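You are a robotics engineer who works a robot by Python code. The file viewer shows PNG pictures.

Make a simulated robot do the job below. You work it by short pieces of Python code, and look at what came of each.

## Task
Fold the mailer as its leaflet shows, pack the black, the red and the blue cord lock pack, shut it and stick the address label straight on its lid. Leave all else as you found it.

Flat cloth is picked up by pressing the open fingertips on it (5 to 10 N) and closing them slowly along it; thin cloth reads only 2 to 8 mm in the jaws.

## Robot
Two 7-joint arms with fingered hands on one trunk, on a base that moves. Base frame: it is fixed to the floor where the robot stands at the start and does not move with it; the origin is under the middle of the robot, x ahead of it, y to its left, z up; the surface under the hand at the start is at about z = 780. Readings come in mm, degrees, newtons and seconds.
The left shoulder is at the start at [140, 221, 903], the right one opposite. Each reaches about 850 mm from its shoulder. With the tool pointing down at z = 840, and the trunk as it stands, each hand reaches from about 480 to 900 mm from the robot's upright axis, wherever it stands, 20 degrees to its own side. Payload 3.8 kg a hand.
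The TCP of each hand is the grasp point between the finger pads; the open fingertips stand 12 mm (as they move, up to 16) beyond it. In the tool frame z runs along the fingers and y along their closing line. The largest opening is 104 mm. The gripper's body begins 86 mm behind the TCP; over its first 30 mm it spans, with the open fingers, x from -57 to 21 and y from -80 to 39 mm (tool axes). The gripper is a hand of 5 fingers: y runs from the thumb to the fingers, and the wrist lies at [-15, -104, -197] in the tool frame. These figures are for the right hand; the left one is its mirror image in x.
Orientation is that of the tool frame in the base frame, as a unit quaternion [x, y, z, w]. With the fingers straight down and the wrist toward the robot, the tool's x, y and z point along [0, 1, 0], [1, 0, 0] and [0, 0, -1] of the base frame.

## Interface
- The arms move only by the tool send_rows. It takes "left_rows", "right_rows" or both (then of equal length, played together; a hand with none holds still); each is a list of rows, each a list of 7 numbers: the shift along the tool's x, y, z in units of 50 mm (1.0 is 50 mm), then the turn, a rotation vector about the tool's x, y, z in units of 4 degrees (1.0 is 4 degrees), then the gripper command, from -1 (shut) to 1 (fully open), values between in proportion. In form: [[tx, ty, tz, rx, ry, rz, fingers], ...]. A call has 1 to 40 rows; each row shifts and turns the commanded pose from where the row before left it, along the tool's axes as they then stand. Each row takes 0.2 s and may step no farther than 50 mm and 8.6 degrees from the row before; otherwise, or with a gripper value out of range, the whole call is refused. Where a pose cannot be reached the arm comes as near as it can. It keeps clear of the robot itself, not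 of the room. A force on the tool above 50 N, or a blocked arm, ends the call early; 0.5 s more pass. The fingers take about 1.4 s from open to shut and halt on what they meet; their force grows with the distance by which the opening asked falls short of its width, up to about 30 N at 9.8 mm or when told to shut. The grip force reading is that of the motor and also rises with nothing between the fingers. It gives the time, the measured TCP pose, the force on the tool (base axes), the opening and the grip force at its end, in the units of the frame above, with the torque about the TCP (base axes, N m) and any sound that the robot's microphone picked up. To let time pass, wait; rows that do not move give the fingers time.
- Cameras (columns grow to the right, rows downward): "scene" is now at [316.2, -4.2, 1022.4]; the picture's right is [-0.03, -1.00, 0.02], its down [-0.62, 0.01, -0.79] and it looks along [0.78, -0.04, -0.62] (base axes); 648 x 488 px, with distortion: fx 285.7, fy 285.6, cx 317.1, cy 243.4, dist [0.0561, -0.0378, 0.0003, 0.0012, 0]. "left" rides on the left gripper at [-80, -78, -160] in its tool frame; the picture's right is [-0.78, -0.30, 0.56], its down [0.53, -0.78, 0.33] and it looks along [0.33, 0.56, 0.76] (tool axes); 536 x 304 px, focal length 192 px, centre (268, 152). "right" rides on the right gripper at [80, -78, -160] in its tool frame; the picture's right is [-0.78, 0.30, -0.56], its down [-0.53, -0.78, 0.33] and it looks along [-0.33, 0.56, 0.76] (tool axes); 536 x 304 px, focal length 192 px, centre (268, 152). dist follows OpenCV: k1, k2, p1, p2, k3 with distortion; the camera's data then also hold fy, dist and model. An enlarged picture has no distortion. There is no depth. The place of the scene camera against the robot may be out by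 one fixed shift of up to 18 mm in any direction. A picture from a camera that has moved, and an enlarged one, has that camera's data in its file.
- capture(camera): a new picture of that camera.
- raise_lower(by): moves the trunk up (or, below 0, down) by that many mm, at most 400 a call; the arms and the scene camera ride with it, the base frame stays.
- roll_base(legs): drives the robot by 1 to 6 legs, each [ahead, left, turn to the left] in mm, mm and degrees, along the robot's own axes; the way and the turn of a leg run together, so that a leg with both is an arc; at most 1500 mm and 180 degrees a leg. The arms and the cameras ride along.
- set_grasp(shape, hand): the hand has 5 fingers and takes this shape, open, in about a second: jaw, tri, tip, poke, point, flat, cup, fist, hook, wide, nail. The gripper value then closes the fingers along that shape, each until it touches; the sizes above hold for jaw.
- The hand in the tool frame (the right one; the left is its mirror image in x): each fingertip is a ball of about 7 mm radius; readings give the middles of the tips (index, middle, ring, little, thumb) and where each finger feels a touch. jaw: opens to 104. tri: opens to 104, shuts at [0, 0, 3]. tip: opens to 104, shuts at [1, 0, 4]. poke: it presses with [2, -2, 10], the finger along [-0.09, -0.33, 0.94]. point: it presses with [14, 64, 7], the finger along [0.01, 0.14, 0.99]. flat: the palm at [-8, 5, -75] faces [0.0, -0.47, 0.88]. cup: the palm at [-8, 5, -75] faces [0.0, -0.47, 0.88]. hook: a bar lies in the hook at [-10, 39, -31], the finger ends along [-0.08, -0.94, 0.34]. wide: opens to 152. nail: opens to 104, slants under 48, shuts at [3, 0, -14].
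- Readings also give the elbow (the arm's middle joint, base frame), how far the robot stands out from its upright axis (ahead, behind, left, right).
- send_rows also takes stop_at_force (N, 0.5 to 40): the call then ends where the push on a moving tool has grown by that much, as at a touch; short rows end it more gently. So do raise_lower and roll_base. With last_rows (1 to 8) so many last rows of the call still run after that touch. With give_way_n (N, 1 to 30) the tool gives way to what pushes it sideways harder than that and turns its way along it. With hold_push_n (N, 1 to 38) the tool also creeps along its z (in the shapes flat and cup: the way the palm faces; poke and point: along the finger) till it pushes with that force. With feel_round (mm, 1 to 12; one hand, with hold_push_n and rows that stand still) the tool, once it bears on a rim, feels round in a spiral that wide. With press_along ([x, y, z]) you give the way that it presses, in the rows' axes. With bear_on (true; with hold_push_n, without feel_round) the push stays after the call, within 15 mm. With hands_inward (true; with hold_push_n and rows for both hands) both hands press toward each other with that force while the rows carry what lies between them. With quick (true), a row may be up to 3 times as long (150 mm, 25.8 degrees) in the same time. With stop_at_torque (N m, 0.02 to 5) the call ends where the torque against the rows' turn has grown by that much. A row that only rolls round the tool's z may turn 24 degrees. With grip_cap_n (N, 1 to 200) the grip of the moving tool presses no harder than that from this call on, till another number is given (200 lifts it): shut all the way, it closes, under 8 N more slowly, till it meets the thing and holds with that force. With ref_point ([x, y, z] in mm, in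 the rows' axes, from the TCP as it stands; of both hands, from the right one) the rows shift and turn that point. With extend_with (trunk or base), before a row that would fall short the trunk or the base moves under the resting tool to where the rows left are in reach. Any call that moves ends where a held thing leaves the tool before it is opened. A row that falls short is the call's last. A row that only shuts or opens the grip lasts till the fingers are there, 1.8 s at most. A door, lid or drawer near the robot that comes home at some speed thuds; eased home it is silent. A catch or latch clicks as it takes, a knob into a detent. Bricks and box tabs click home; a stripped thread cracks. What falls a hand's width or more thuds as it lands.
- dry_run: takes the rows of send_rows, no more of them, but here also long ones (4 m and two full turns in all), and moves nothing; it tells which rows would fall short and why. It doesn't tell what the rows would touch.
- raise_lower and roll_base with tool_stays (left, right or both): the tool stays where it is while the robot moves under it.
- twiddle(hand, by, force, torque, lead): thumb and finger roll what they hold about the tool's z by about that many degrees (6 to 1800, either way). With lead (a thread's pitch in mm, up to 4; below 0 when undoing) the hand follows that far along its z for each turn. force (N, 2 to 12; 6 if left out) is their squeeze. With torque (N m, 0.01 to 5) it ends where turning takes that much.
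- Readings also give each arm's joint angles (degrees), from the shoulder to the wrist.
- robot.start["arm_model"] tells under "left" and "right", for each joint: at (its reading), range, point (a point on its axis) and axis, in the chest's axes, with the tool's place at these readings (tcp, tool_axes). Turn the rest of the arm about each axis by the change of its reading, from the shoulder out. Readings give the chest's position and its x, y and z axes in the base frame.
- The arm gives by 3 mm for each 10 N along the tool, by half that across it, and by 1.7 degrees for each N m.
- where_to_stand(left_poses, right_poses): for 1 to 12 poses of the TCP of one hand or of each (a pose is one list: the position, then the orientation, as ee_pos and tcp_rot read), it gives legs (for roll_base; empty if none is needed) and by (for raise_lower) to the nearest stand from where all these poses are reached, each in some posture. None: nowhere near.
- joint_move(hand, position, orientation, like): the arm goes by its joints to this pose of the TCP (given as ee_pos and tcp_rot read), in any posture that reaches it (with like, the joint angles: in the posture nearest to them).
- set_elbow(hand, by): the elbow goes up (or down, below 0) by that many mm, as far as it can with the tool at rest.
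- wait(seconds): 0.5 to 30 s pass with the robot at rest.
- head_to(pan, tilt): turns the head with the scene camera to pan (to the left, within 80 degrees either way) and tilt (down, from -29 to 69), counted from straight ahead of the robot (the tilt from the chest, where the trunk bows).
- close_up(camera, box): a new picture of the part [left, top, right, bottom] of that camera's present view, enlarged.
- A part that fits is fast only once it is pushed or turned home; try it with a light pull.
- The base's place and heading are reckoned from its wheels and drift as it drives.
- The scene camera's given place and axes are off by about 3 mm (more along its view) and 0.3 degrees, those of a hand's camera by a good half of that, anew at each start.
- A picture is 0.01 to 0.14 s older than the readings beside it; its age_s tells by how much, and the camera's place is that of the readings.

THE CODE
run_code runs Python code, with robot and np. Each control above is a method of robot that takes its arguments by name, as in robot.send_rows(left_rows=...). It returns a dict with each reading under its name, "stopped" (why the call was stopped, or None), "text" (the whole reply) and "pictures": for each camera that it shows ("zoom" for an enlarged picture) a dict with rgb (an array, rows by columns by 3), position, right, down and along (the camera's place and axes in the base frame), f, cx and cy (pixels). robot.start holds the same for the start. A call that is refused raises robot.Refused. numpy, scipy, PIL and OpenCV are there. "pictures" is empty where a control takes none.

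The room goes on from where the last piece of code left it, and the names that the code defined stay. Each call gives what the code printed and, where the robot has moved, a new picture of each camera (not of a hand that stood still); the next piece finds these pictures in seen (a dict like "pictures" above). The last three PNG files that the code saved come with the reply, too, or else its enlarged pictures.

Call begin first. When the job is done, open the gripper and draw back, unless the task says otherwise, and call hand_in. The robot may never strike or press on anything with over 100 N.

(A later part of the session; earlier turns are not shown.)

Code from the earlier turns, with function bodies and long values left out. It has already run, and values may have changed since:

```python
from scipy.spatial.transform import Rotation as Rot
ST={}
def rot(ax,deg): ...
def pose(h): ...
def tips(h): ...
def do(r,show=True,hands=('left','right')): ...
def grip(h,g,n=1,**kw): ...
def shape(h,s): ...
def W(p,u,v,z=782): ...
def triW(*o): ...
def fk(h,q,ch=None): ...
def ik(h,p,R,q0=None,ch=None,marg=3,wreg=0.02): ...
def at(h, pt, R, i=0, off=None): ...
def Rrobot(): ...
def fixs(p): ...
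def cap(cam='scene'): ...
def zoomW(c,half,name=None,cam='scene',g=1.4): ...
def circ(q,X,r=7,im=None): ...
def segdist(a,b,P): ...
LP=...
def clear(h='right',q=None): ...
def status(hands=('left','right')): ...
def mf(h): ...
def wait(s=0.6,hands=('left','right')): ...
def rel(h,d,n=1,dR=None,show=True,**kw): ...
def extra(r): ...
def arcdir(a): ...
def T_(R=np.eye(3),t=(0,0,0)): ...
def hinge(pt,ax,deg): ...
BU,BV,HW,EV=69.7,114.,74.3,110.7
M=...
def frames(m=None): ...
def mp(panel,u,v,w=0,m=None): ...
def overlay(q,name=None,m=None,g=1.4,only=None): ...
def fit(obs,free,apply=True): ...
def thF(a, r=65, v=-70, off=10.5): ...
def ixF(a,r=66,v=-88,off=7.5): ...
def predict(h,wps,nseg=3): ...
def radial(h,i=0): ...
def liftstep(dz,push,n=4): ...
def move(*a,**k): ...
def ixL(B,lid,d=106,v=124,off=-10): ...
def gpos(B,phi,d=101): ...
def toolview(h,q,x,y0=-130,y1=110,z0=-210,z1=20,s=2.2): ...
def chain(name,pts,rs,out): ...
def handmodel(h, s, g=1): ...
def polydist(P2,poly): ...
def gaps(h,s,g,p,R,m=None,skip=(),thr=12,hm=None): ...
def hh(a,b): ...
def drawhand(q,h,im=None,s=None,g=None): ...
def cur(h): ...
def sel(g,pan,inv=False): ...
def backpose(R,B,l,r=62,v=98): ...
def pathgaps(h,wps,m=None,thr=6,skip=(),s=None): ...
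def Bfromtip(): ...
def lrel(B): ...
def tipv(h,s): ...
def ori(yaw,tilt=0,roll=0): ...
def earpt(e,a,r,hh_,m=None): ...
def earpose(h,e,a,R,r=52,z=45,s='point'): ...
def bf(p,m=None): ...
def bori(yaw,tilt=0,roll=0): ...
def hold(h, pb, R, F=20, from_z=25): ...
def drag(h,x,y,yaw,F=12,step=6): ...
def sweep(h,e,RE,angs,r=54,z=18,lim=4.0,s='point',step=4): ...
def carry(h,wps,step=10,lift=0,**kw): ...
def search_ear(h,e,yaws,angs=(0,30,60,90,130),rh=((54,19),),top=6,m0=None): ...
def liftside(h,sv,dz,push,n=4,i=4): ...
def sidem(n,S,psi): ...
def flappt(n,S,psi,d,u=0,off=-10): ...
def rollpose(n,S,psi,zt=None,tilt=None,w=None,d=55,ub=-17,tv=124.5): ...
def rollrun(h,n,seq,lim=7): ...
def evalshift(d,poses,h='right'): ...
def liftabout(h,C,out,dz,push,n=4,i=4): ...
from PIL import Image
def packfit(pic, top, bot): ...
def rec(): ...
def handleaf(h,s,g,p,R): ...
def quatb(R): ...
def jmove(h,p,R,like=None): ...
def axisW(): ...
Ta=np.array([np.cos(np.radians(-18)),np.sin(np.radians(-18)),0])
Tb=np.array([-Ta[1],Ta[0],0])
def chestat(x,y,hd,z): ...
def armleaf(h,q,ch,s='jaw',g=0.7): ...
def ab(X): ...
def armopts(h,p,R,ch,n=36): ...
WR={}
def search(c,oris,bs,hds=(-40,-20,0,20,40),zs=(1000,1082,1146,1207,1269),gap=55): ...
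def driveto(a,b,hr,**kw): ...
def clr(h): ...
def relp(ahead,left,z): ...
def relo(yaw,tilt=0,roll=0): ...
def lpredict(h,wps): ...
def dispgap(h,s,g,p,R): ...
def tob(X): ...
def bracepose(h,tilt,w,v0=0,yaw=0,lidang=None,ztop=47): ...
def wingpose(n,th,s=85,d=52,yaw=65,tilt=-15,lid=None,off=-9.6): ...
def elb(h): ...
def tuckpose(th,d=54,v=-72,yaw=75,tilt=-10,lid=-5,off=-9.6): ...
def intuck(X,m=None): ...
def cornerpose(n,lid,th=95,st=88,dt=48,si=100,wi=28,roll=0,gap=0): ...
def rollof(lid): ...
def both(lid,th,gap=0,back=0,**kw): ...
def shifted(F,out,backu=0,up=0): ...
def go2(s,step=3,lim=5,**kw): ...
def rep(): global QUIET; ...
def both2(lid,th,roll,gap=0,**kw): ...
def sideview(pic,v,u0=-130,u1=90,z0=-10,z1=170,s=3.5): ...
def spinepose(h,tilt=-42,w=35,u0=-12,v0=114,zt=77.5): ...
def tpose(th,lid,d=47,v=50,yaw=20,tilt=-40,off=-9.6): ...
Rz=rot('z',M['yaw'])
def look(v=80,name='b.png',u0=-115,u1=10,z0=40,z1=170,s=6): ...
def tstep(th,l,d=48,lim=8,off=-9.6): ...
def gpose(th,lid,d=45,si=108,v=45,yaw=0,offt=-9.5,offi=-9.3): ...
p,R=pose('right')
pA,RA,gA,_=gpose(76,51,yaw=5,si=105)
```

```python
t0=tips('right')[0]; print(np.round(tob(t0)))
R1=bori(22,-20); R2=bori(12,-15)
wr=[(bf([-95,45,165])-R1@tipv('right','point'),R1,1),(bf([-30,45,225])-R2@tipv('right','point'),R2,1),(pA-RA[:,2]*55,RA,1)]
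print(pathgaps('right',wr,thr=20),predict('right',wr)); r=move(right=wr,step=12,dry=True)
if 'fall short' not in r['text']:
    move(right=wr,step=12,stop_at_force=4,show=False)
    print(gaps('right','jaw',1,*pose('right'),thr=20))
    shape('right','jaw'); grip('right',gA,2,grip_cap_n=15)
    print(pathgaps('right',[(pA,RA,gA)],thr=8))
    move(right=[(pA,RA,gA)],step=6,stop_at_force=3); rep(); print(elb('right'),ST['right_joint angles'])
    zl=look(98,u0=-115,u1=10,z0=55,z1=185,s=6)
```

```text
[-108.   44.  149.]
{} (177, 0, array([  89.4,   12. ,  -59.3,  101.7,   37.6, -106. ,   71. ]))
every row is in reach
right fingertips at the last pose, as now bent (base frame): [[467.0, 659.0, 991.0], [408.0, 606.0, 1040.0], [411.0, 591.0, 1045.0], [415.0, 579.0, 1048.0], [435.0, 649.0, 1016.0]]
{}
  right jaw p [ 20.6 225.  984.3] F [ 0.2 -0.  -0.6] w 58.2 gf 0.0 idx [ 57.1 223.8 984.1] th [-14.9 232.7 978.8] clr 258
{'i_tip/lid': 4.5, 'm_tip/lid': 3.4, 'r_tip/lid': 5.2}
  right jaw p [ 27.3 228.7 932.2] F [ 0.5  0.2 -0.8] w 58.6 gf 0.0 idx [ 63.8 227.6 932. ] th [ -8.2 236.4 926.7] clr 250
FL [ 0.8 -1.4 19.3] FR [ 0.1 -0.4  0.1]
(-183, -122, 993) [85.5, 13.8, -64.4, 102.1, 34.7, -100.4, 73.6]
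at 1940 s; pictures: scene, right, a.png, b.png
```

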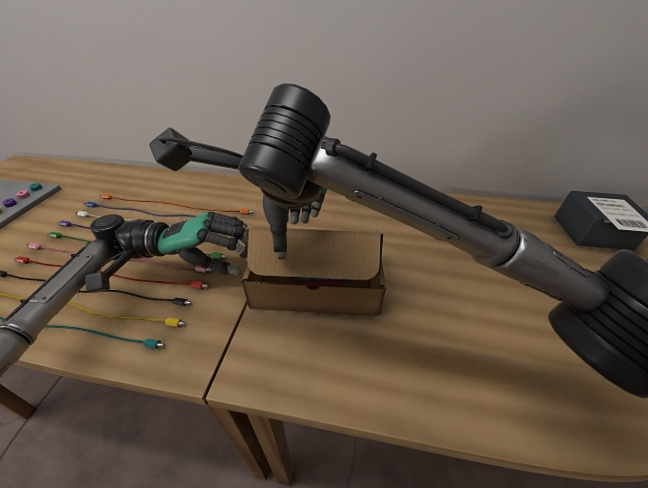

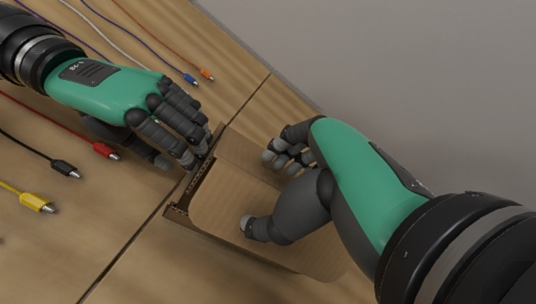

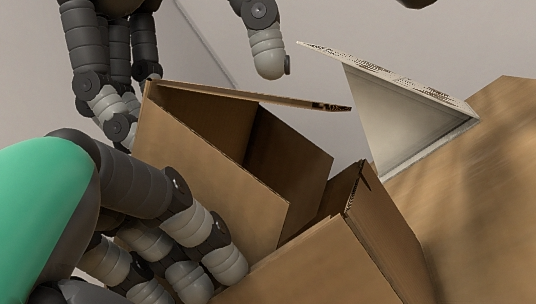

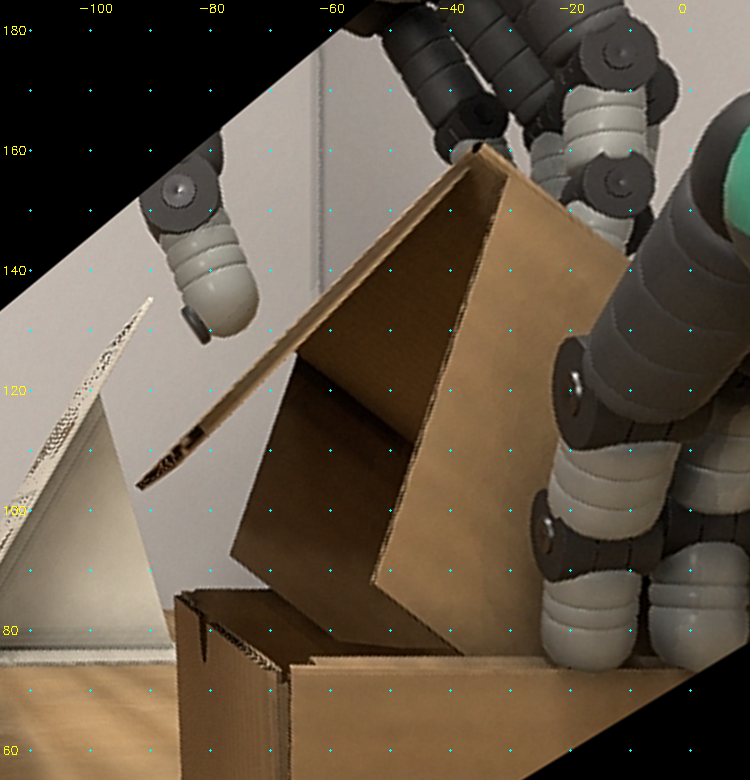

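```python
def gstep(th,l,lim=8,**k):
    p,R,g,m=gpose(th,l,yaw=5,si=105,**k); r=move(right=[(p,R,g)],step=2.5,ang=2,stop_at_force=lim,show=False); print(th,l,np.round(tob(tips('right')[4]),1),np.round(tob(tips('right')[0]),1),end=' '); rep(); return not r.get('stopped')
for th,l in ((90,52),(100,54),(106.5,56.5)):
    if not gstep(th,l,d=42): break
zl=look(80,u0=-100,u1=-20,z0=55,z1=160,s=8)
```

```text
90 52 [-70.6  45.4 132.9] [ -4.   50.3 146.8] FL [ 0.7 -2.1 19.2] FR [-0.3  0.2  1. ]
100 54 [-65.4  44.  123.9] [ -7.3  50.5 145.3] FL [ 1.3 -1.7 18.6] FR [-1.5 -0.4  1.5]
106.5 56.5 [-65.2  44.9 113.1] [-10.5  52.2 140.7] FL [ 1.4 -1.4 19.2] FR [-2.2 -0.6  2. ]
at 1946 s; pictures: scene, right, a.png, b.png
```

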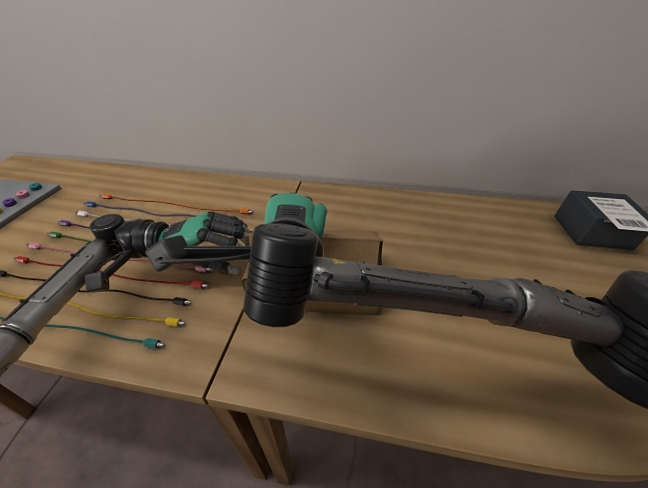

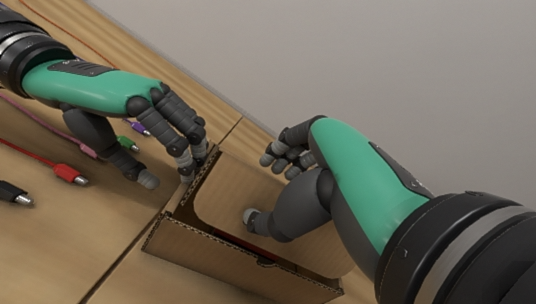

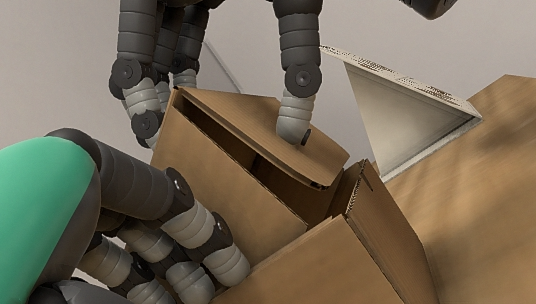

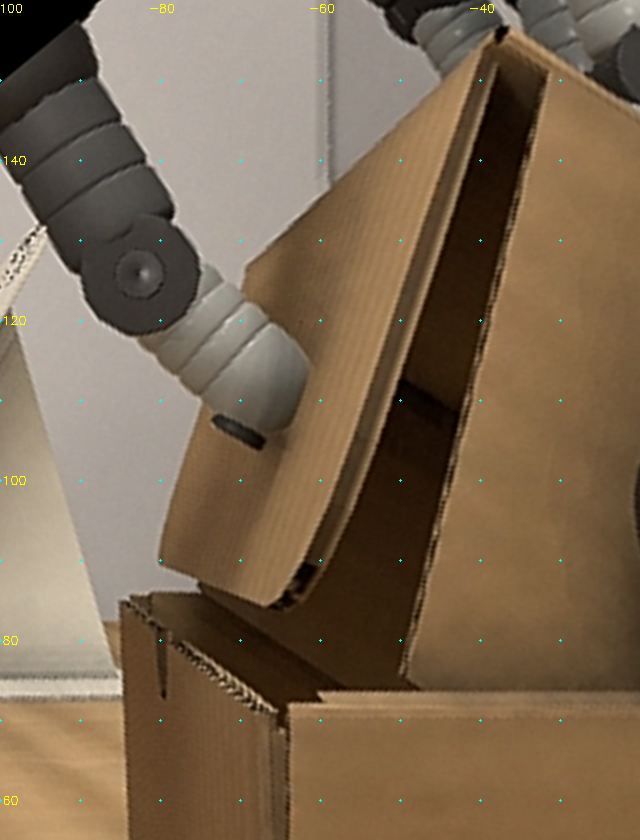

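```python
for th,l in ((108.5,58),(108.5,61),(108,64)):
    if not gstep(th,l,d=42,lim=7): break
zl=look(80,u0=-100,u1=-20,z0=55,z1=160,s=8)
```

```text
108.5 58 [-62.3  46.8 112.4] [-10.6  51.8 141.5] FL [ 0.6 -1.6 18.9] FR [-2.5 -0.8  2. ]
108.5 61 [-63.7  44.3 101.7] [-12.9  50.  133.8] FL [ 0.7 -1.4 18.7] FR [-2.4  0.3  1.4]
108 64 [-68.1  41.1  96.7] [-18.7  48.6 131.4] FL [ 1.8 -2.  19. ] FR [-0.8  0.1  1.6]
at 1951 s; pictures: scene, right, a.png, b.png
```

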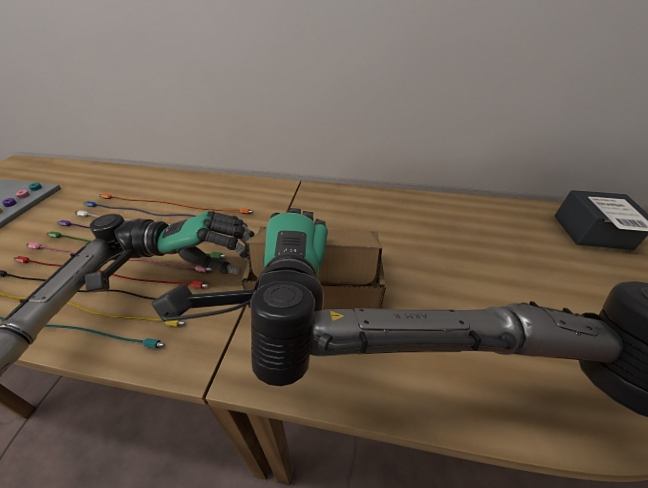

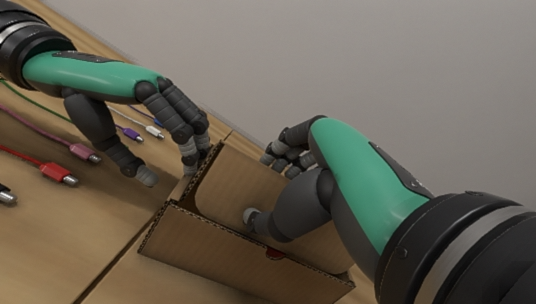

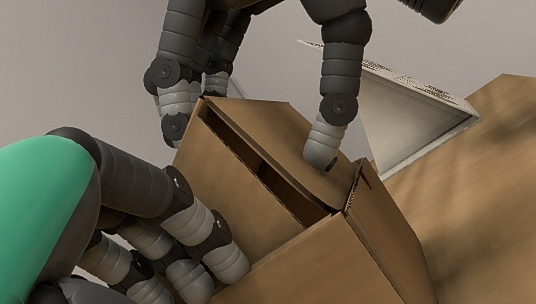

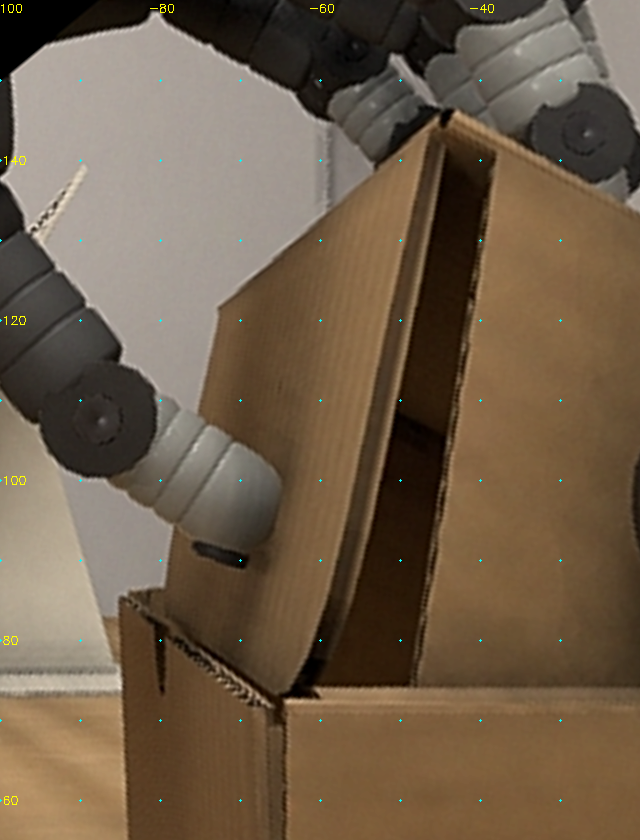

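```python
gstep(106,68,d=40,lim=7)
def ipose(lid,tilt,w,si=108,v=40,yaw=5,off=-9.3):
    m=dict(M,lid=lid); R=bori(yaw,tilt); return mp('lid',143.9+si,v,off,m)-R@np.array([6,w/2+6.5,4]),R,w/52-1
print(np.round(tob(tips('right')[0]),1),np.round(tob(mp('lid',143.9+105,50,-9.3,dict(M,lid=68))),1))
move(right=[ipose(68.5,-36,56,si=106,v=50),ipose(70,-22,66,v=48)],step=3,ang=3,stop_at_force=7,show=False); rep(); print(np.round(tob(tips('right')[4]),1),np.round(tob(tips('right')[0]),1))
zl=look(80,u0=-100,u1=-20,z0=55,z1=160,s=8)
```

```text
106 68 [-69.4  45.   88. ] [-20.4  52.5 124. ] FL [ 0.6 -1.1 18.5] FR [-1.8 -1.8  2.8]
[-20.5  52.5 123.9] [-22.   50.  123.8]
FL [-0.8 -1.  19.4] FR [2.5 0.5 1.9]
[-99.7  36.7  93. ] [-24.1  49.4 122.9]
at 1956 s; pictures: scene, right, a.png, b.png
```

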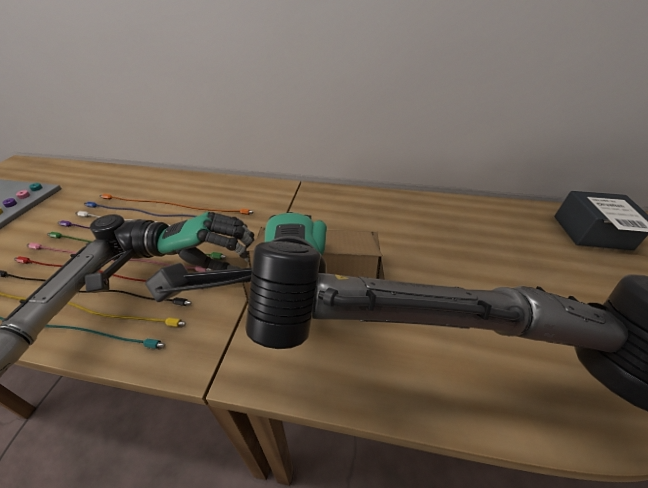

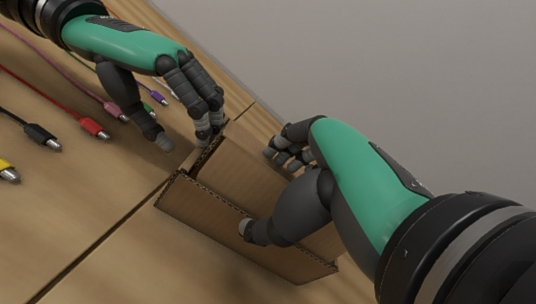

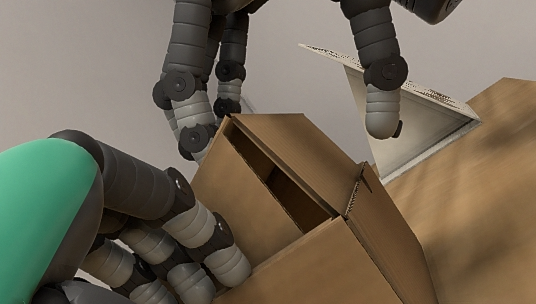

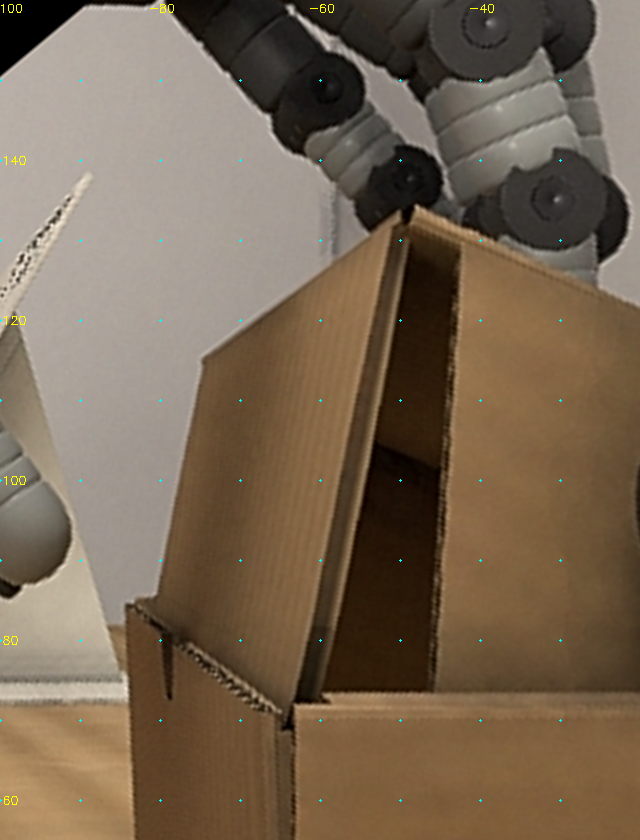

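```python
rel('left',[0,0,4],2,show=False); rel('left',Rz@[0,5,5],2,show=False); rel('left',Rz@[0,45,10],5,show=False); rep()
for l in (75,80,85,89):
    r=move(right=[ipose(l,-22+(l-70)*0.3,66,v=45)],step=2.5,ang=3,stop_at_force=8,show=False); print(l,np.round(tob(tips('right')[0]),1),end=' '); rep()
    if r.get('stopped'): break
zl=zoomW(bf([-10,95,70]),130,'a.png','left'); Image.fromarray(sideview(zl,100,-100,90,-10,130,4)).save('b.png')
```

```text
FL [-0.5 -0.1 -1.8] FR [ 0.5 -0.1  3.4]
75 [-26.6  45.1 113.5] FL [ 0.2 -0.1  0.3] FR [1.6 0.8 2.7]
80 [-33.3  45.3 105.1] FL [0.1 0.3 0.1] FR [0.6 0.6 2.4]
85 [-34.2  45.6  95.4] FL [ 0.1 -0.3  0.2] FR [0.2 0.1 1.4]
89 [-34.7  47.9  86.3] FL [0.1 0.5 0.1] FR [-0.3 -0.3  1.7]
at 1968 s; pictures: scene, right, left, a.png, b.png
```

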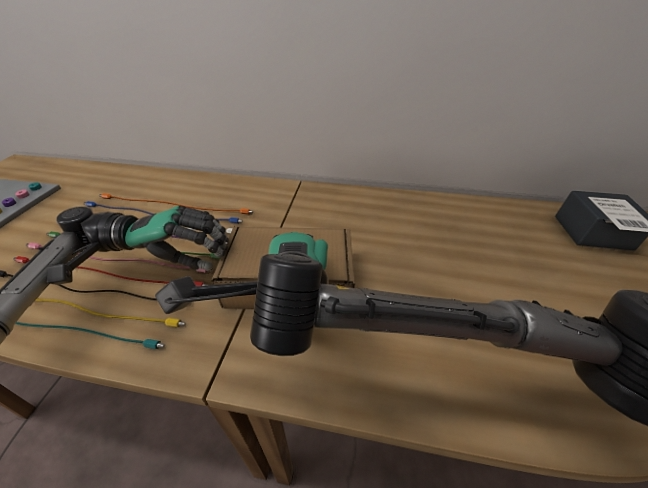

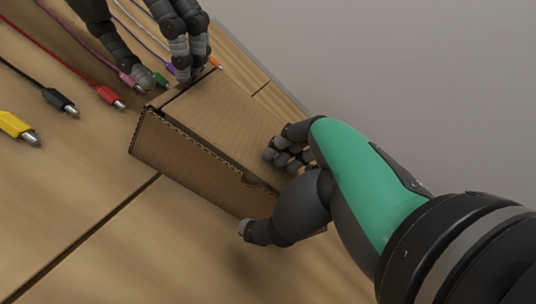

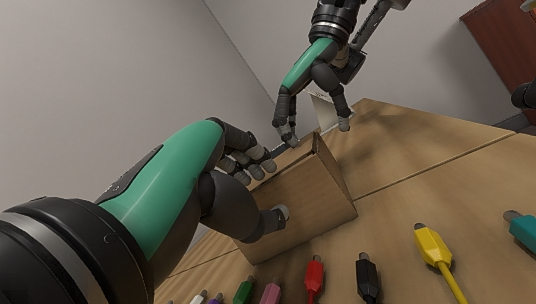

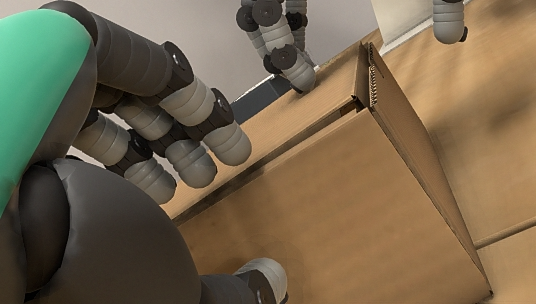

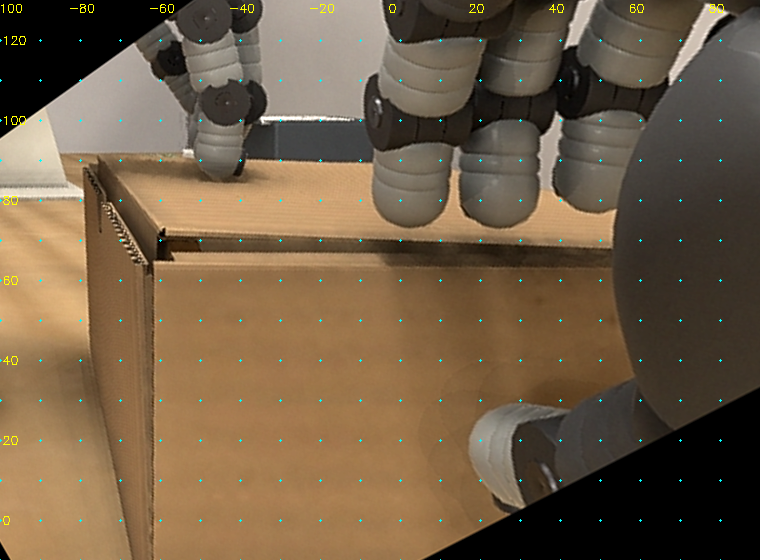

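```python
QUIET=set(); do(robot.wait(seconds=0.5)); QUIET={'left','right'}
rel('left',[0,0,25],6,stop_at_force=3); rel('left',Rz@[0,40,25],5,stop_at_force=3)
zl=zoomW(bf([-10,140,50]),170,'a.png','left'); zr=zoomW(bf([-30,90,50]),170,'b.png','right'); zs=zoomW(bf([0,45,50]),230,'c.png','scene')
```

```text
touch right m W[ 32.4 214.9 860.4]
  left jaw p [ 75.1 357.8 854.3] F [-0.4 -0.6  0.3] w 35.3 gf 0.1 idx [ 65.6 342.  871.7] th [ 77.7 370.5 832.9] 
  right jaw p [ -8.5 229.2 861. ] F [-0.2  0.5  1.5] w 64.0 gf 0.1 idx [ 32.2 230.4 868.1] th [-46.8 233.7 846.8] clr 223
  left jaw p [ 75.3 357.4 879.1] F [ 0.5 -0.2  0. ] w 35.3 gf 0.0 idx [ 65.8 341.6 896.4] th [ 78.  370.2 857.7] 
  left jaw p [ 83.8 396.5 905.3] F [ 0.1  0.1 -0.4] w 35.3 gf 0.1 idx [ 74.3 380.7 922.7] th [ 86.4 409.2 883.9]
at 1972 s; pictures: scene, left, a.png, b.png, c.png
```

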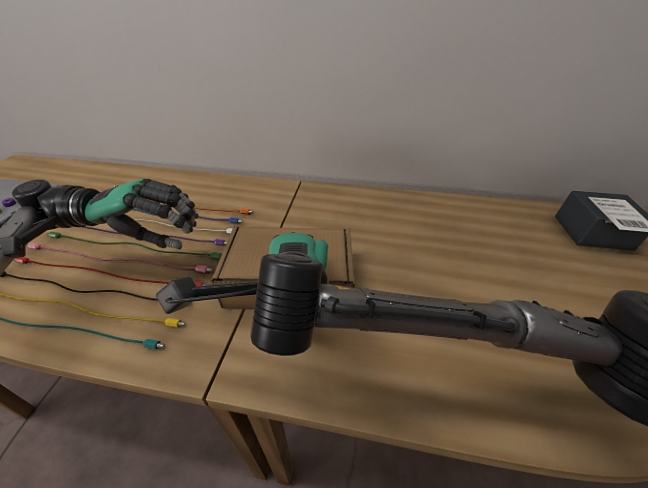

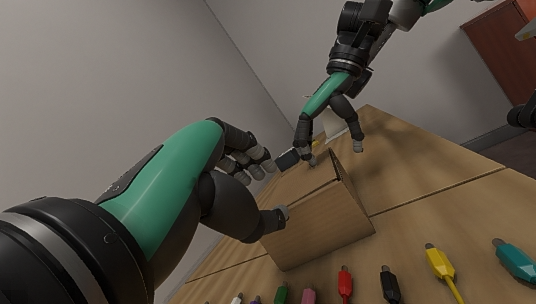

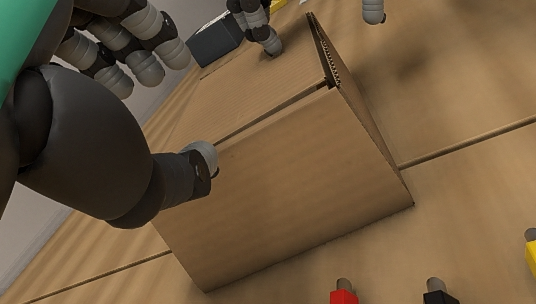

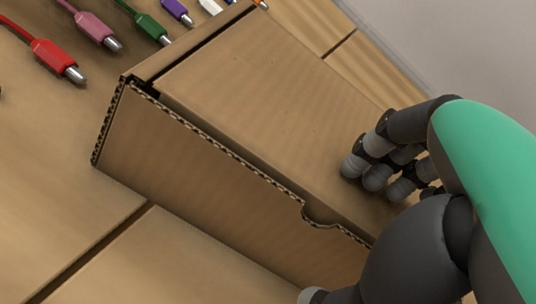

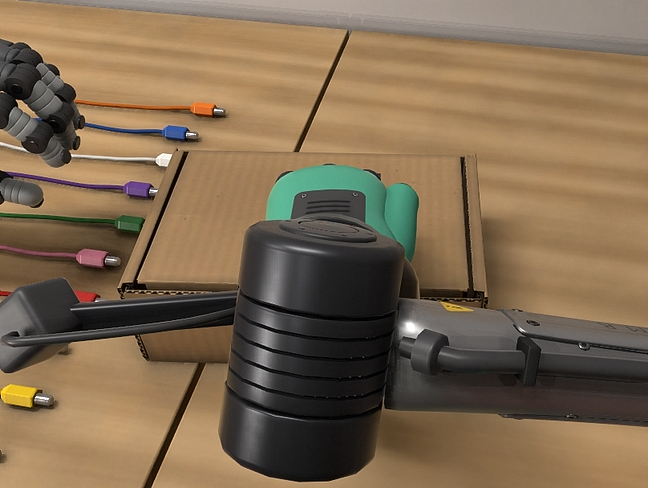

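```python
fit([(zs,'base',(-BU,BV),(146,359)),(zl,'base',(-BU,BV),(414,205)),(zl,'base',(BU,BV),(205,293)),(zr,'base',(-BU,BV),(92,165)),(zs,'SL',(-BU,BV+75),(119,289)),(zs,'SR',(BU,-BV-75),(476,153)),(zs,'SL',(BU,BV+75),(177,149)),(zl,'SL',(-BU,BV+75),(337,87))],['x','y','yaw'])
Rz=rot('z',M['yaw']); M.update(lid=89,tuck=90)
print(np.round([tob(t) for t in tips('right')],1))
r=rel('right',[0,0,-14],10,stop_at_force=5); print(np.round([tob(t) for t in tips('right')],1))
rel('right',[0,0,0],15,hold_push_n=10,press=[0,0,-1]); print(np.round([tob(t) for t in tips('right')],1))
zl=zoomW(bf([-30,90,70]),110,'a.png','left'); zr=zoomW(bf([-50,50,70]),110,'b.png','right')
```

```text
{'x': 69.6, 'y': 225.2, 'yaw': -10.4} err [0.9 2.7 2.1 1.8 1.  2.3 1.6 1.1]
[[ -37.9   -3.2   85.9]
 [ -38.5  -20.5   87.1]
 [ -36.4  -37.4   90.1]
 [ -38.4  -52.9  102.6]
 [-116.2  -14.3   64.7]]
STOPPED: stopped in row 8 (right hand): the force on the tool changed by as much as was asked; the commanded pose now lies on the row's line, as far along as the tool go
  right jaw p [ -8.6 227.4 854.8] F [-0.  -1.2  1. ] w 63.9 gf 0.0 idx [ 32.1 228.5 861.9] th [-46.9 231.9 840.6] clr 222
[[ -37.5   -3.5   79.9]
 [ -36.8  -21.1   81.3]
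 [ -36.   -37.7   84.2]
 [ -38.1  -53.2   96.7]
 [-115.8  -14.4   58.6]]
  right jaw p [ -8.5 227.1 854.3] F [-0.5 -1.4 10.3] w 63.9 gf 0.0 idx [ 32.1 228.2 862.1] th [-46.5 231.7 839.5] clr 220
[[ -37.5   -3.8   80.1]
 [ -36.9  -21.4   81.5]
 [ -36.1  -38.    84.3]
 [ -38.4  -53.5   96.8]
 [-115.4  -14.6   57.5]]
at 1977 s; pictures: scene, right, a.png, b.png
```

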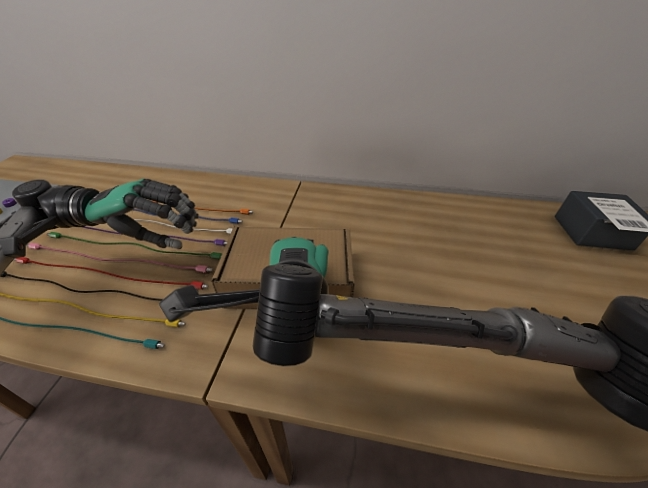

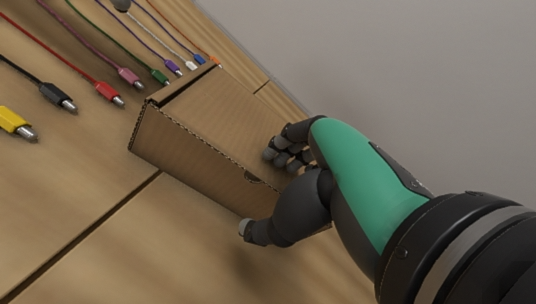

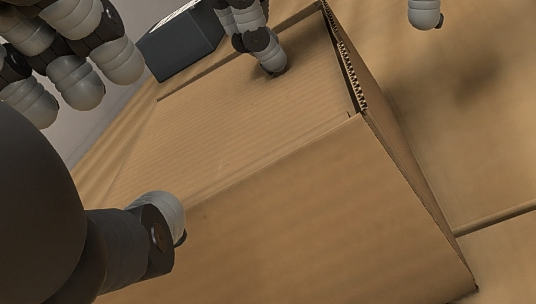

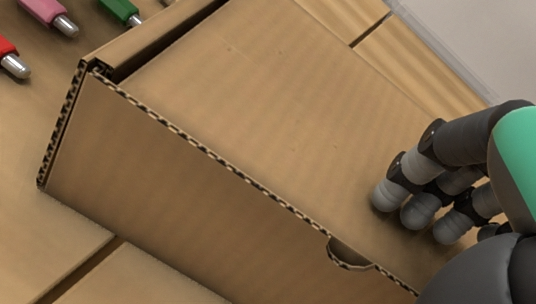

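```python
do(robot.wait(seconds=20),False)
rel('right',[0,0,15],8,show=False); rel('right',[0,0,35],4,show=False); rep()
def rim(name):
    z=zoomW(bf([-40,90,72]),70,name,'left'); return z
z1=rim('a.png'); do(robot.wait(seconds=20),False); z2=rim('b.png')
zr=zoomW(bf([-50,50,70]),110,'c.png','right')
```

```text
FL [-0.3 -0.1  0.4] FR [ 0.3  0.  -0.2]
at 2022 s; pictures: scene, right, a.png, b.png, c.png
```

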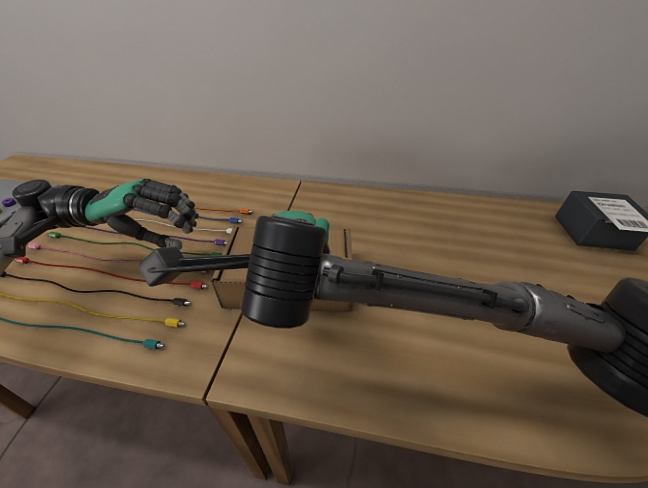

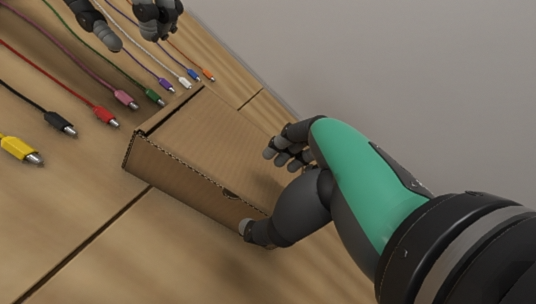

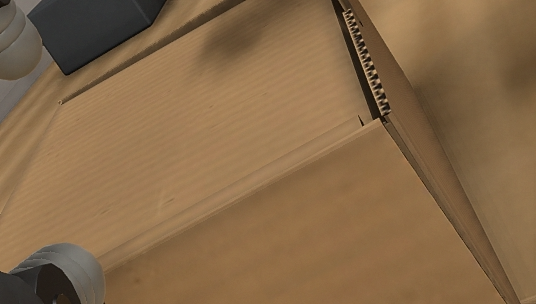

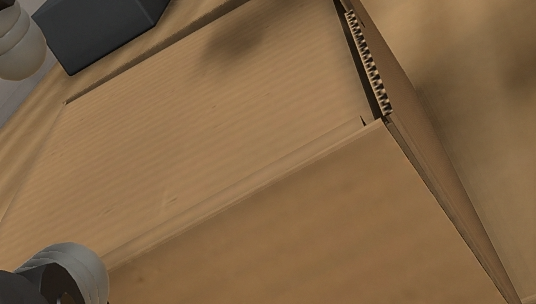

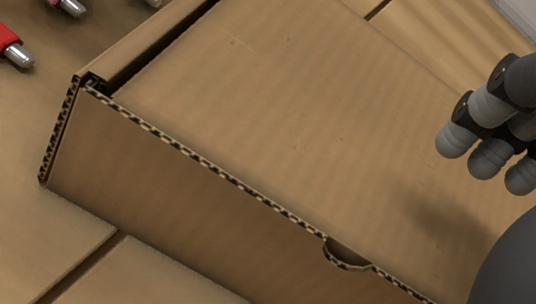

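```python
M.update(lid=91.5,tuck=90)
wr=[(np.array([-20,100,980.]),bori(10,-10),0.3),(np.array([-110,-150,1020.]),ori(0,-10),0.3)]
print(predict('right',wr)); move(right=wr,step=20,stop_at_force=5,show=False); print(clr('right'))
Rp=bori(0,0,-18); g=0.6; it=np.array([-6,48,4]); tt=np.array([0,-49,3])
pP=bf([0,114+7+14,45])-Rp@((it+tt)/2)
wl=[(pP+Rz@[0,25,90],Rp,g),(pP+[0,0,50],Rp,g),(pP,Rp,g)]
print(pathgaps('left',wl,thr=20),gaps('left','jaw',g,pP-Rz@[0,14,0],Rp,thr=6),predict('left',wl+[(pP-Rz@[0,210,0],Rp,g)]))
move(left=wl+[(pP-Rz@[0,210,0],Rp,g)],step=20,dry=True)
```

```text
(150, 0, array([ 76.2, 102.1, -40.8, 128.3,  90. , -60.4,  25.1]))
{'hand': 187, 'part': 'l', 'upper': 349, 'fore': 239, 'elbow': (-443, -416, 1113)}
{'i_tip/SL': 8.4, 'i_tip/spL': 9.9, 'i_tip/eBL': 11.3, 'i/SL': 10.1, 't_tip/SL': 13.9, 'i/spL': 11.6, 't_tip/spL': 15.3, 't_tip/eFL': 15.4, 'i/eBL': 13.0, 'i_tip/IL': 17.5, 't/SL': 15.9, 't/spL': 17.1, 'i/IL': 19.2, 'i_tip/wL': 19.9, 't/eFL': 17.4} {'t/eFL': 3.4, 't_tip/eFL': 1.4, 'i/eBL': -1.0, 'i_tip/eBL': -2.7, 'i/SL': -3.9, 'i_tip/SL': -5.6, 't/SL': 1.9, 't_tip/SL': -0.1, 'i/spL': 3.6, 'i/IL': 5.2, 'i_tip/IL': 3.5, 'i_tip/wL': 5.9} (999, 0, array([ 74.6,  29.9, -65.4, 101. ,  41.3, -71.1,  68.7]))
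every row is in reach
left fingertips at the last pose, as now bent (base frame): [[506.0, 586.0, 826.0], [500.0, 601.0, 821.0], [495.0, 617.0, 820.0], [490.0, 635.0, 826.0], [458.0, 574.0, 825.0]]
at 2039 s; pictures: scene, right
```

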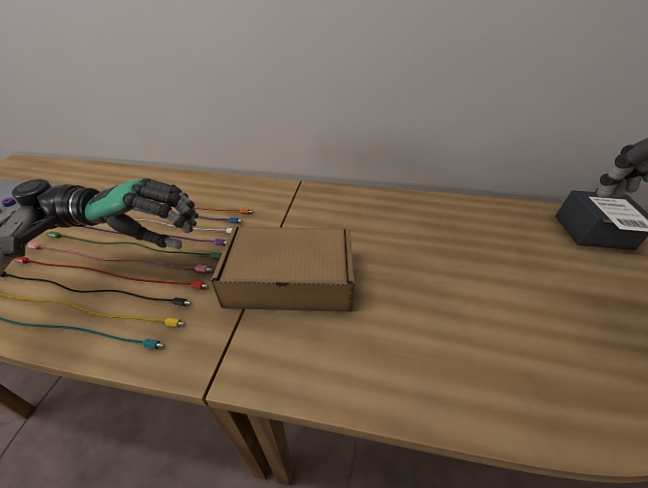

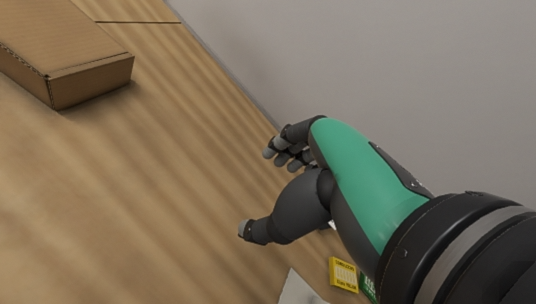

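```python
Rp=bori(3.3,0,-18); pP=bf([0,114+7+14,45])-Rp@((it+tt)/2)
wl=[(pP+Rz@[0,25,90],Rp,g),(pP+[0,0,50],Rp,g),(pP,Rp,g)]
move(left=wl,step=12,stop_at_force=3,show=False); print(np.round([tob(t) for t in tips('left')]),elb('left'))
move(left=[(pP-Rz@[0,40,0],Rp,g)],step=4,stop_at_force=4,show=False); rep()
move(left=[(pP-Rz@[0,204,0],Rp,g)],step=6,stop_at_force=4,show=False); rep(); print(elb('left'))
rel('left',Rz@[0,20,5],4,show=False); rel('left',Rz@[0,50,110],8,stop_at_force=4)
M.update(x=M['x']+(Rz@[0,-190,0])[0],y=M['y']+(Rz@[0,-190,0])[1])
do(robot.head_to(pan=-22,tilt=28),False)
zs=zoomW(bf([0,0,50]),180,'c.png','scene'); overlay(zs,'b.png')
```

```text
[[ 47. 136.  44.]
 [ 46. 152.  38.]
 [ 46. 168.  37.]
 [ 46. 187.  47.]
 [-50. 135.  43.]] (-434, 571, 994)
FL [0.2 0.9 0. ] FR [-0.3  0.1  0.1]
FL [-0.2  0.7  0.2] FR [-0.   0.3 -0.3]
(-320, 475, 959)
STOPPED: stopped in row 3 (left hand): the held thing left the tool; the commanded pose is now the measured one
  left jaw p [ 69.6 217.9 940.1] F [0.4 0.  0.2] w 84.7 gf 0.0 idx [117.9 204.9 938.3] th [ 20.8 223.  936.8]
at 2065 s; pictures: scene, left, c.png, b.png
```

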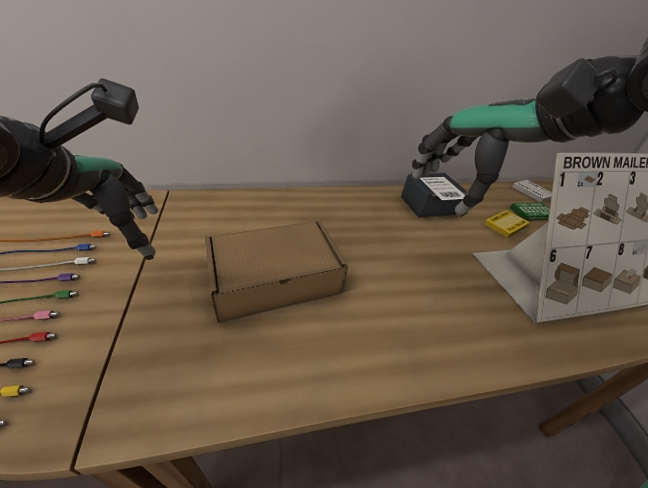

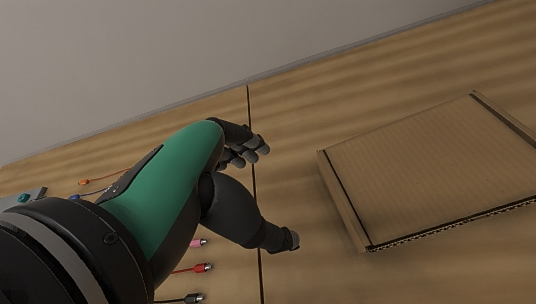

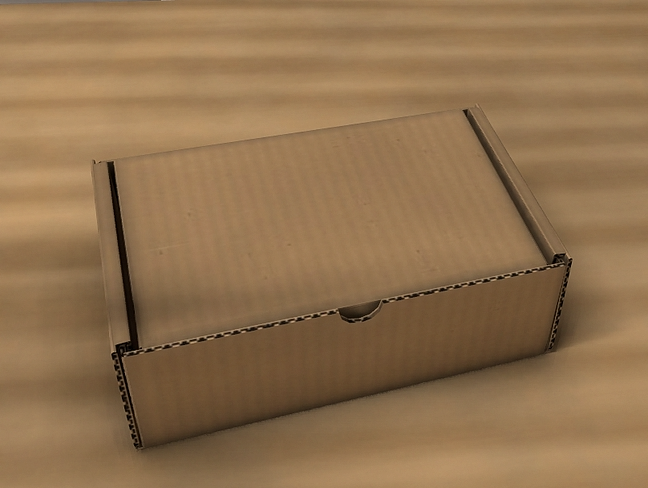

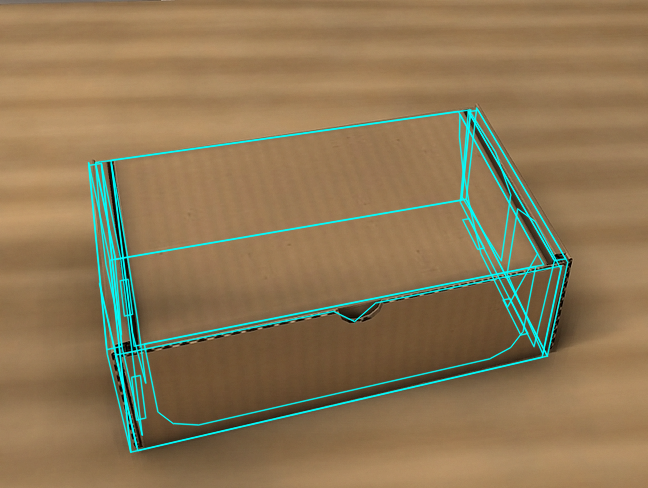

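```python
zl=zoomW(bf([0,0,70]),170,'a.png','left')
fit([(zs,'base',(-BU,BV),(137,448)),(zs,'base',(-BU,-BV),(554,350)),(zs,'SL',(-BU,BV+75),(112,353)),(zs,'SR',(-BU,-BV-75),(571,259))],['x','y','yaw']); Rz=rot('z',M['yaw'])
wr=[(np.array([20,-270,990.]),ori(-60,-15),0.3)]
print(predict('right',wr)); move(right=wr,step=20,stop_at_force=4); print(clr('right'),ST['right_joint angles'])
cL=np.array([85,-450,862.])
Ls=zoomW(cL,120,'b.png','scene'); Lr=zoomW(cL,130,'c.png','right')
```

```text
{'x': 36.2, 'y': 35.0, 'yaw': -10.1} err [0.3 1.9 1.4 0.2]
(136, 0, array([ 80.9,  59.9, -47.6,  97.8,  28.8, -99.4,  67.2]))
  right jaw p [  20.5 -270.   989.3] F [ 1.1 -0.5 -1. ] w 71.6 gf 0.0 idx [  45.7 -303.1  995.1] th [   0.9 -235.6  975. ] clr 139
{'hand': 132, 'part': 'l', 'upper': 158, 'fore': 161, 'elbow': (-265, -333, 1015)} [77.4, 58.3, -42.7, 97.9, 26.6, -100.6, 65.4]
at 2072 s; pictures: scene, right, a.png, b.png, c.png
```

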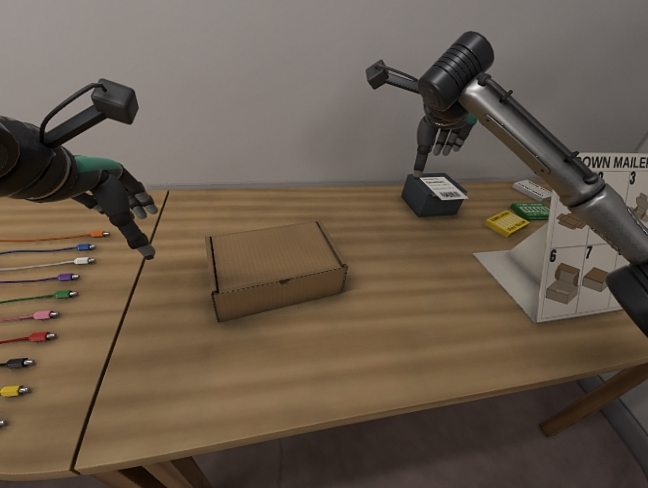

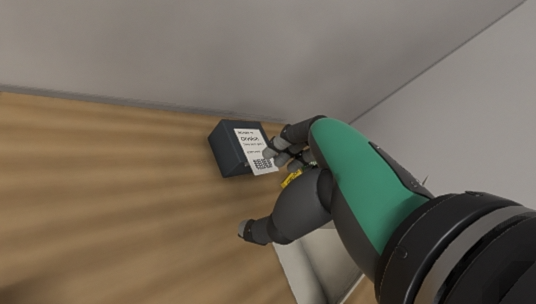

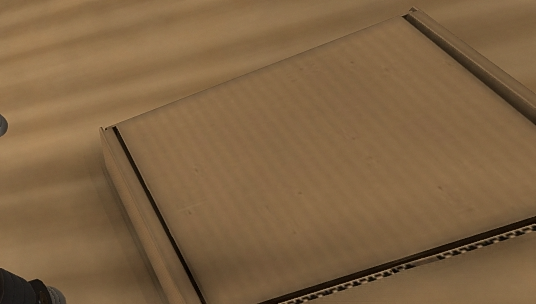

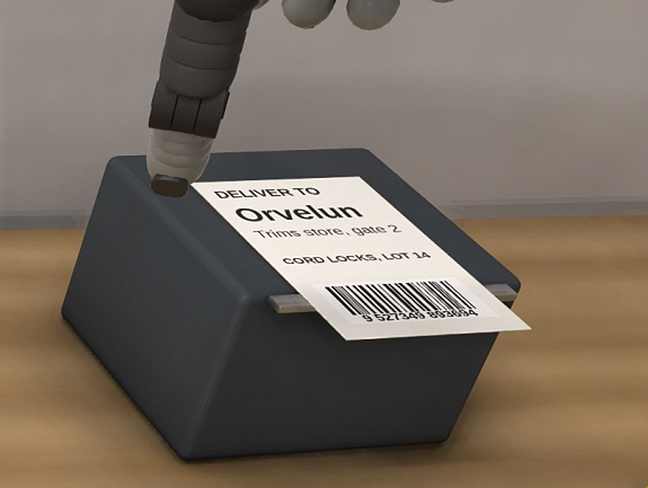

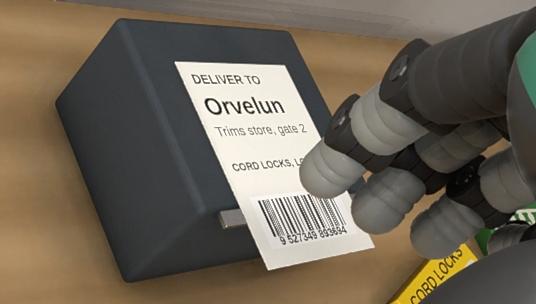

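```python
LB=[]
for a,b in zip([(192,182),(360,176),(532,329),(346,340),(278,306),(186,461),(243,292)],[(175,62),(284,65),(375,247),(267,270),(222,221),(126,282),(183,216)]):
    X,e=triW((Ls,*a),(Lr,*b)); LB.append(X); print(np.round(X,1),np.round(e,1),ab(X))
LB=np.array(LB); print([round(np.linalg.norm(LB[i]-LB[(i+1)%4]),1) for i in range(4)])
print('leaflet BL',ab(W(cap('scene'),537,322,784)))
```

```text
[ 145.  -439.2  859.1] [2.3 2.3] (274, -373, 859)
[ 124.2 -513.   857.8] [2.4 2.4] (277, -450, 858)
[  15.8 -480.4  857.1] [2.2 2.2] (163, -452, 857)
[  38.1 -407.   857.2] [2.3 2.3] (162, -375, 857)
[  67.4 -405.3  854.7] [2.5 2.5] (189, -365, 855)
[  75.4 -398.6  783.7] [2.3 2.3] (195, -356, 784)
[  75.7 -389.   858.1] [6.2 6.2] (192, -347, 858)
[np.float64(76.8), np.float64(113.2), np.float64(76.6), np.float64(111.7)]
leaflet BL (-145, -423, 784)
at 2072 s; pictures: none, as the robot has not moved
```

```python
ea=(LB[0]+LB[1]-LB[2]-LB[3]); ea[2]=0; ea/=np.linalg.norm(ea); yawL=np.degrees(np.arctan2(ea[1],ea[0])); E0=(LB[2]+LB[3])/2; E0[2]=857.5; print(yawL,E0)
def labori(yaw,gam,phi=30): return ori(yaw,-(90-gam))@Rot.from_rotvec([0,np.radians(-phi),0]).as_matrix()
RL=labori(yawL,30); print('z',RL[:,2]@Ta,RL[:,2]@Tb,'y',np.round(RL[:,1],2))
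pG=E0+ea*14-RL@np.array([0,0,3.5])
def chk(p,R,g,q0=None):
    q,e1,e2=ik('right',p,R,q0); names,P,r=handmodel('right','tri',g); X=P@R.T+p; pts=fk('right',q)[2]
    d=np.linalg.norm(X[:,None]-LP[None],axis=2).min(1)-r; A=np.c_[X@Ta,X@Tb,X[:,2]]
    dd=np.linalg.norm(np.maximum(np.maximum(np.array([187,-475,780])-A,A-np.array([305,-347,858])),0),axis=1)-r
    print(e1+e2,np.round(q).astype(int),'elbow',ab(pts[3]),'wrist',ab(pts[5]),'leaf hand',round(d.min()),'fore',round(segdist(pts[3],pts[5],LP)-45),'table',round((X[:,2]-r).min()-780),'disp',round(dd.min(),1),names[dd.argmin()]); return q
for q0 in (None,[100,45,-90,110,20,-70,85]):
    q=chk(pG-ea*60+Tb*60+[0,0,30],RL,-0.4,q0); q=chk(pG-ea*30,RL,-0.4,q); q=chk(pG,RL,-0.4,q); q=chk(pG,RL,-1,q); q=chk(pG+[0,0,80],RL,-1,q)
```

```text
-16.74687485697057 [  26.9 -443.7  857.5]
z 0.7607553348194261 -0.4834783558172826 y [ 0.5 -0.1  0.9]
0.0 [ 53  82 -66 102 -39 -62 109] elbow (-366, -398, 1026) wrist (-94, -272, 888) leaf hand 83 fore 80 table 56 disp 65.1 i_tip
0.0 [ 53  77 -67  85 -47 -53 120] elbow (-352, -389, 1008) wrist (-64, -331, 858) leaf hand 36 fore 23 table 26 disp 23.1 i_tip
0.0 [ 57  71 -66  77 -48 -49 119] elbow (-332, -375, 992) wrist (-34, -331, 858) leaf hand 51 fore 22 table 26 disp 9.3 i_tip
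0.0 [ 57  71 -66  77 -48 -49 119] elbow (-332, -375, 992) wrist (-34, -331, 858) leaf hand 51 fore 22 table 26 disp -2.8 i_tip
0.0 [ 62  78 -63  86 -38 -46 107] elbow (-347, -390, 1024) wrist (-34, -331, 938) leaf hand 31 fore 23 table 106 disp 67.1 t_tip
0.0 [  88   82 -104  102  -37  -65  113] elbow (-355, -397, 1045) wrist (-94, -272, 888) leaf hand 83 fore 80 table 56 disp 65.1 i_tip
0.0 [  85   78 -105   85  -42  -58  125] elbow (-336, -387, 1035) wrist (-64, -331, 858) leaf hand 36 fore 24 table 26 disp 23.1 i_tip
0.0 [  86   72 -104   77  -41  -55  126] elbow (-313, -373, 1028) wrist (-34, -331, 858) leaf hand 51 fore 22 table 26 disp 9.3 i_tip
0.0 [  86   72 -104   77  -41  -55  126] elbow (-313, -373, 1028) wrist (-34, -331, 858) leaf hand 51 fore 22 table 26 disp -2.8 i_tip
0.0 [  93   79 -100   86  -35  -49  113] elbow (-338, -390, 1051) wrist (-34, -331, 938) leaf hand 31 fore 23 table 106 disp 67.1 t_tip
at 2072 s; pictures: none, as the robot has not moved
```

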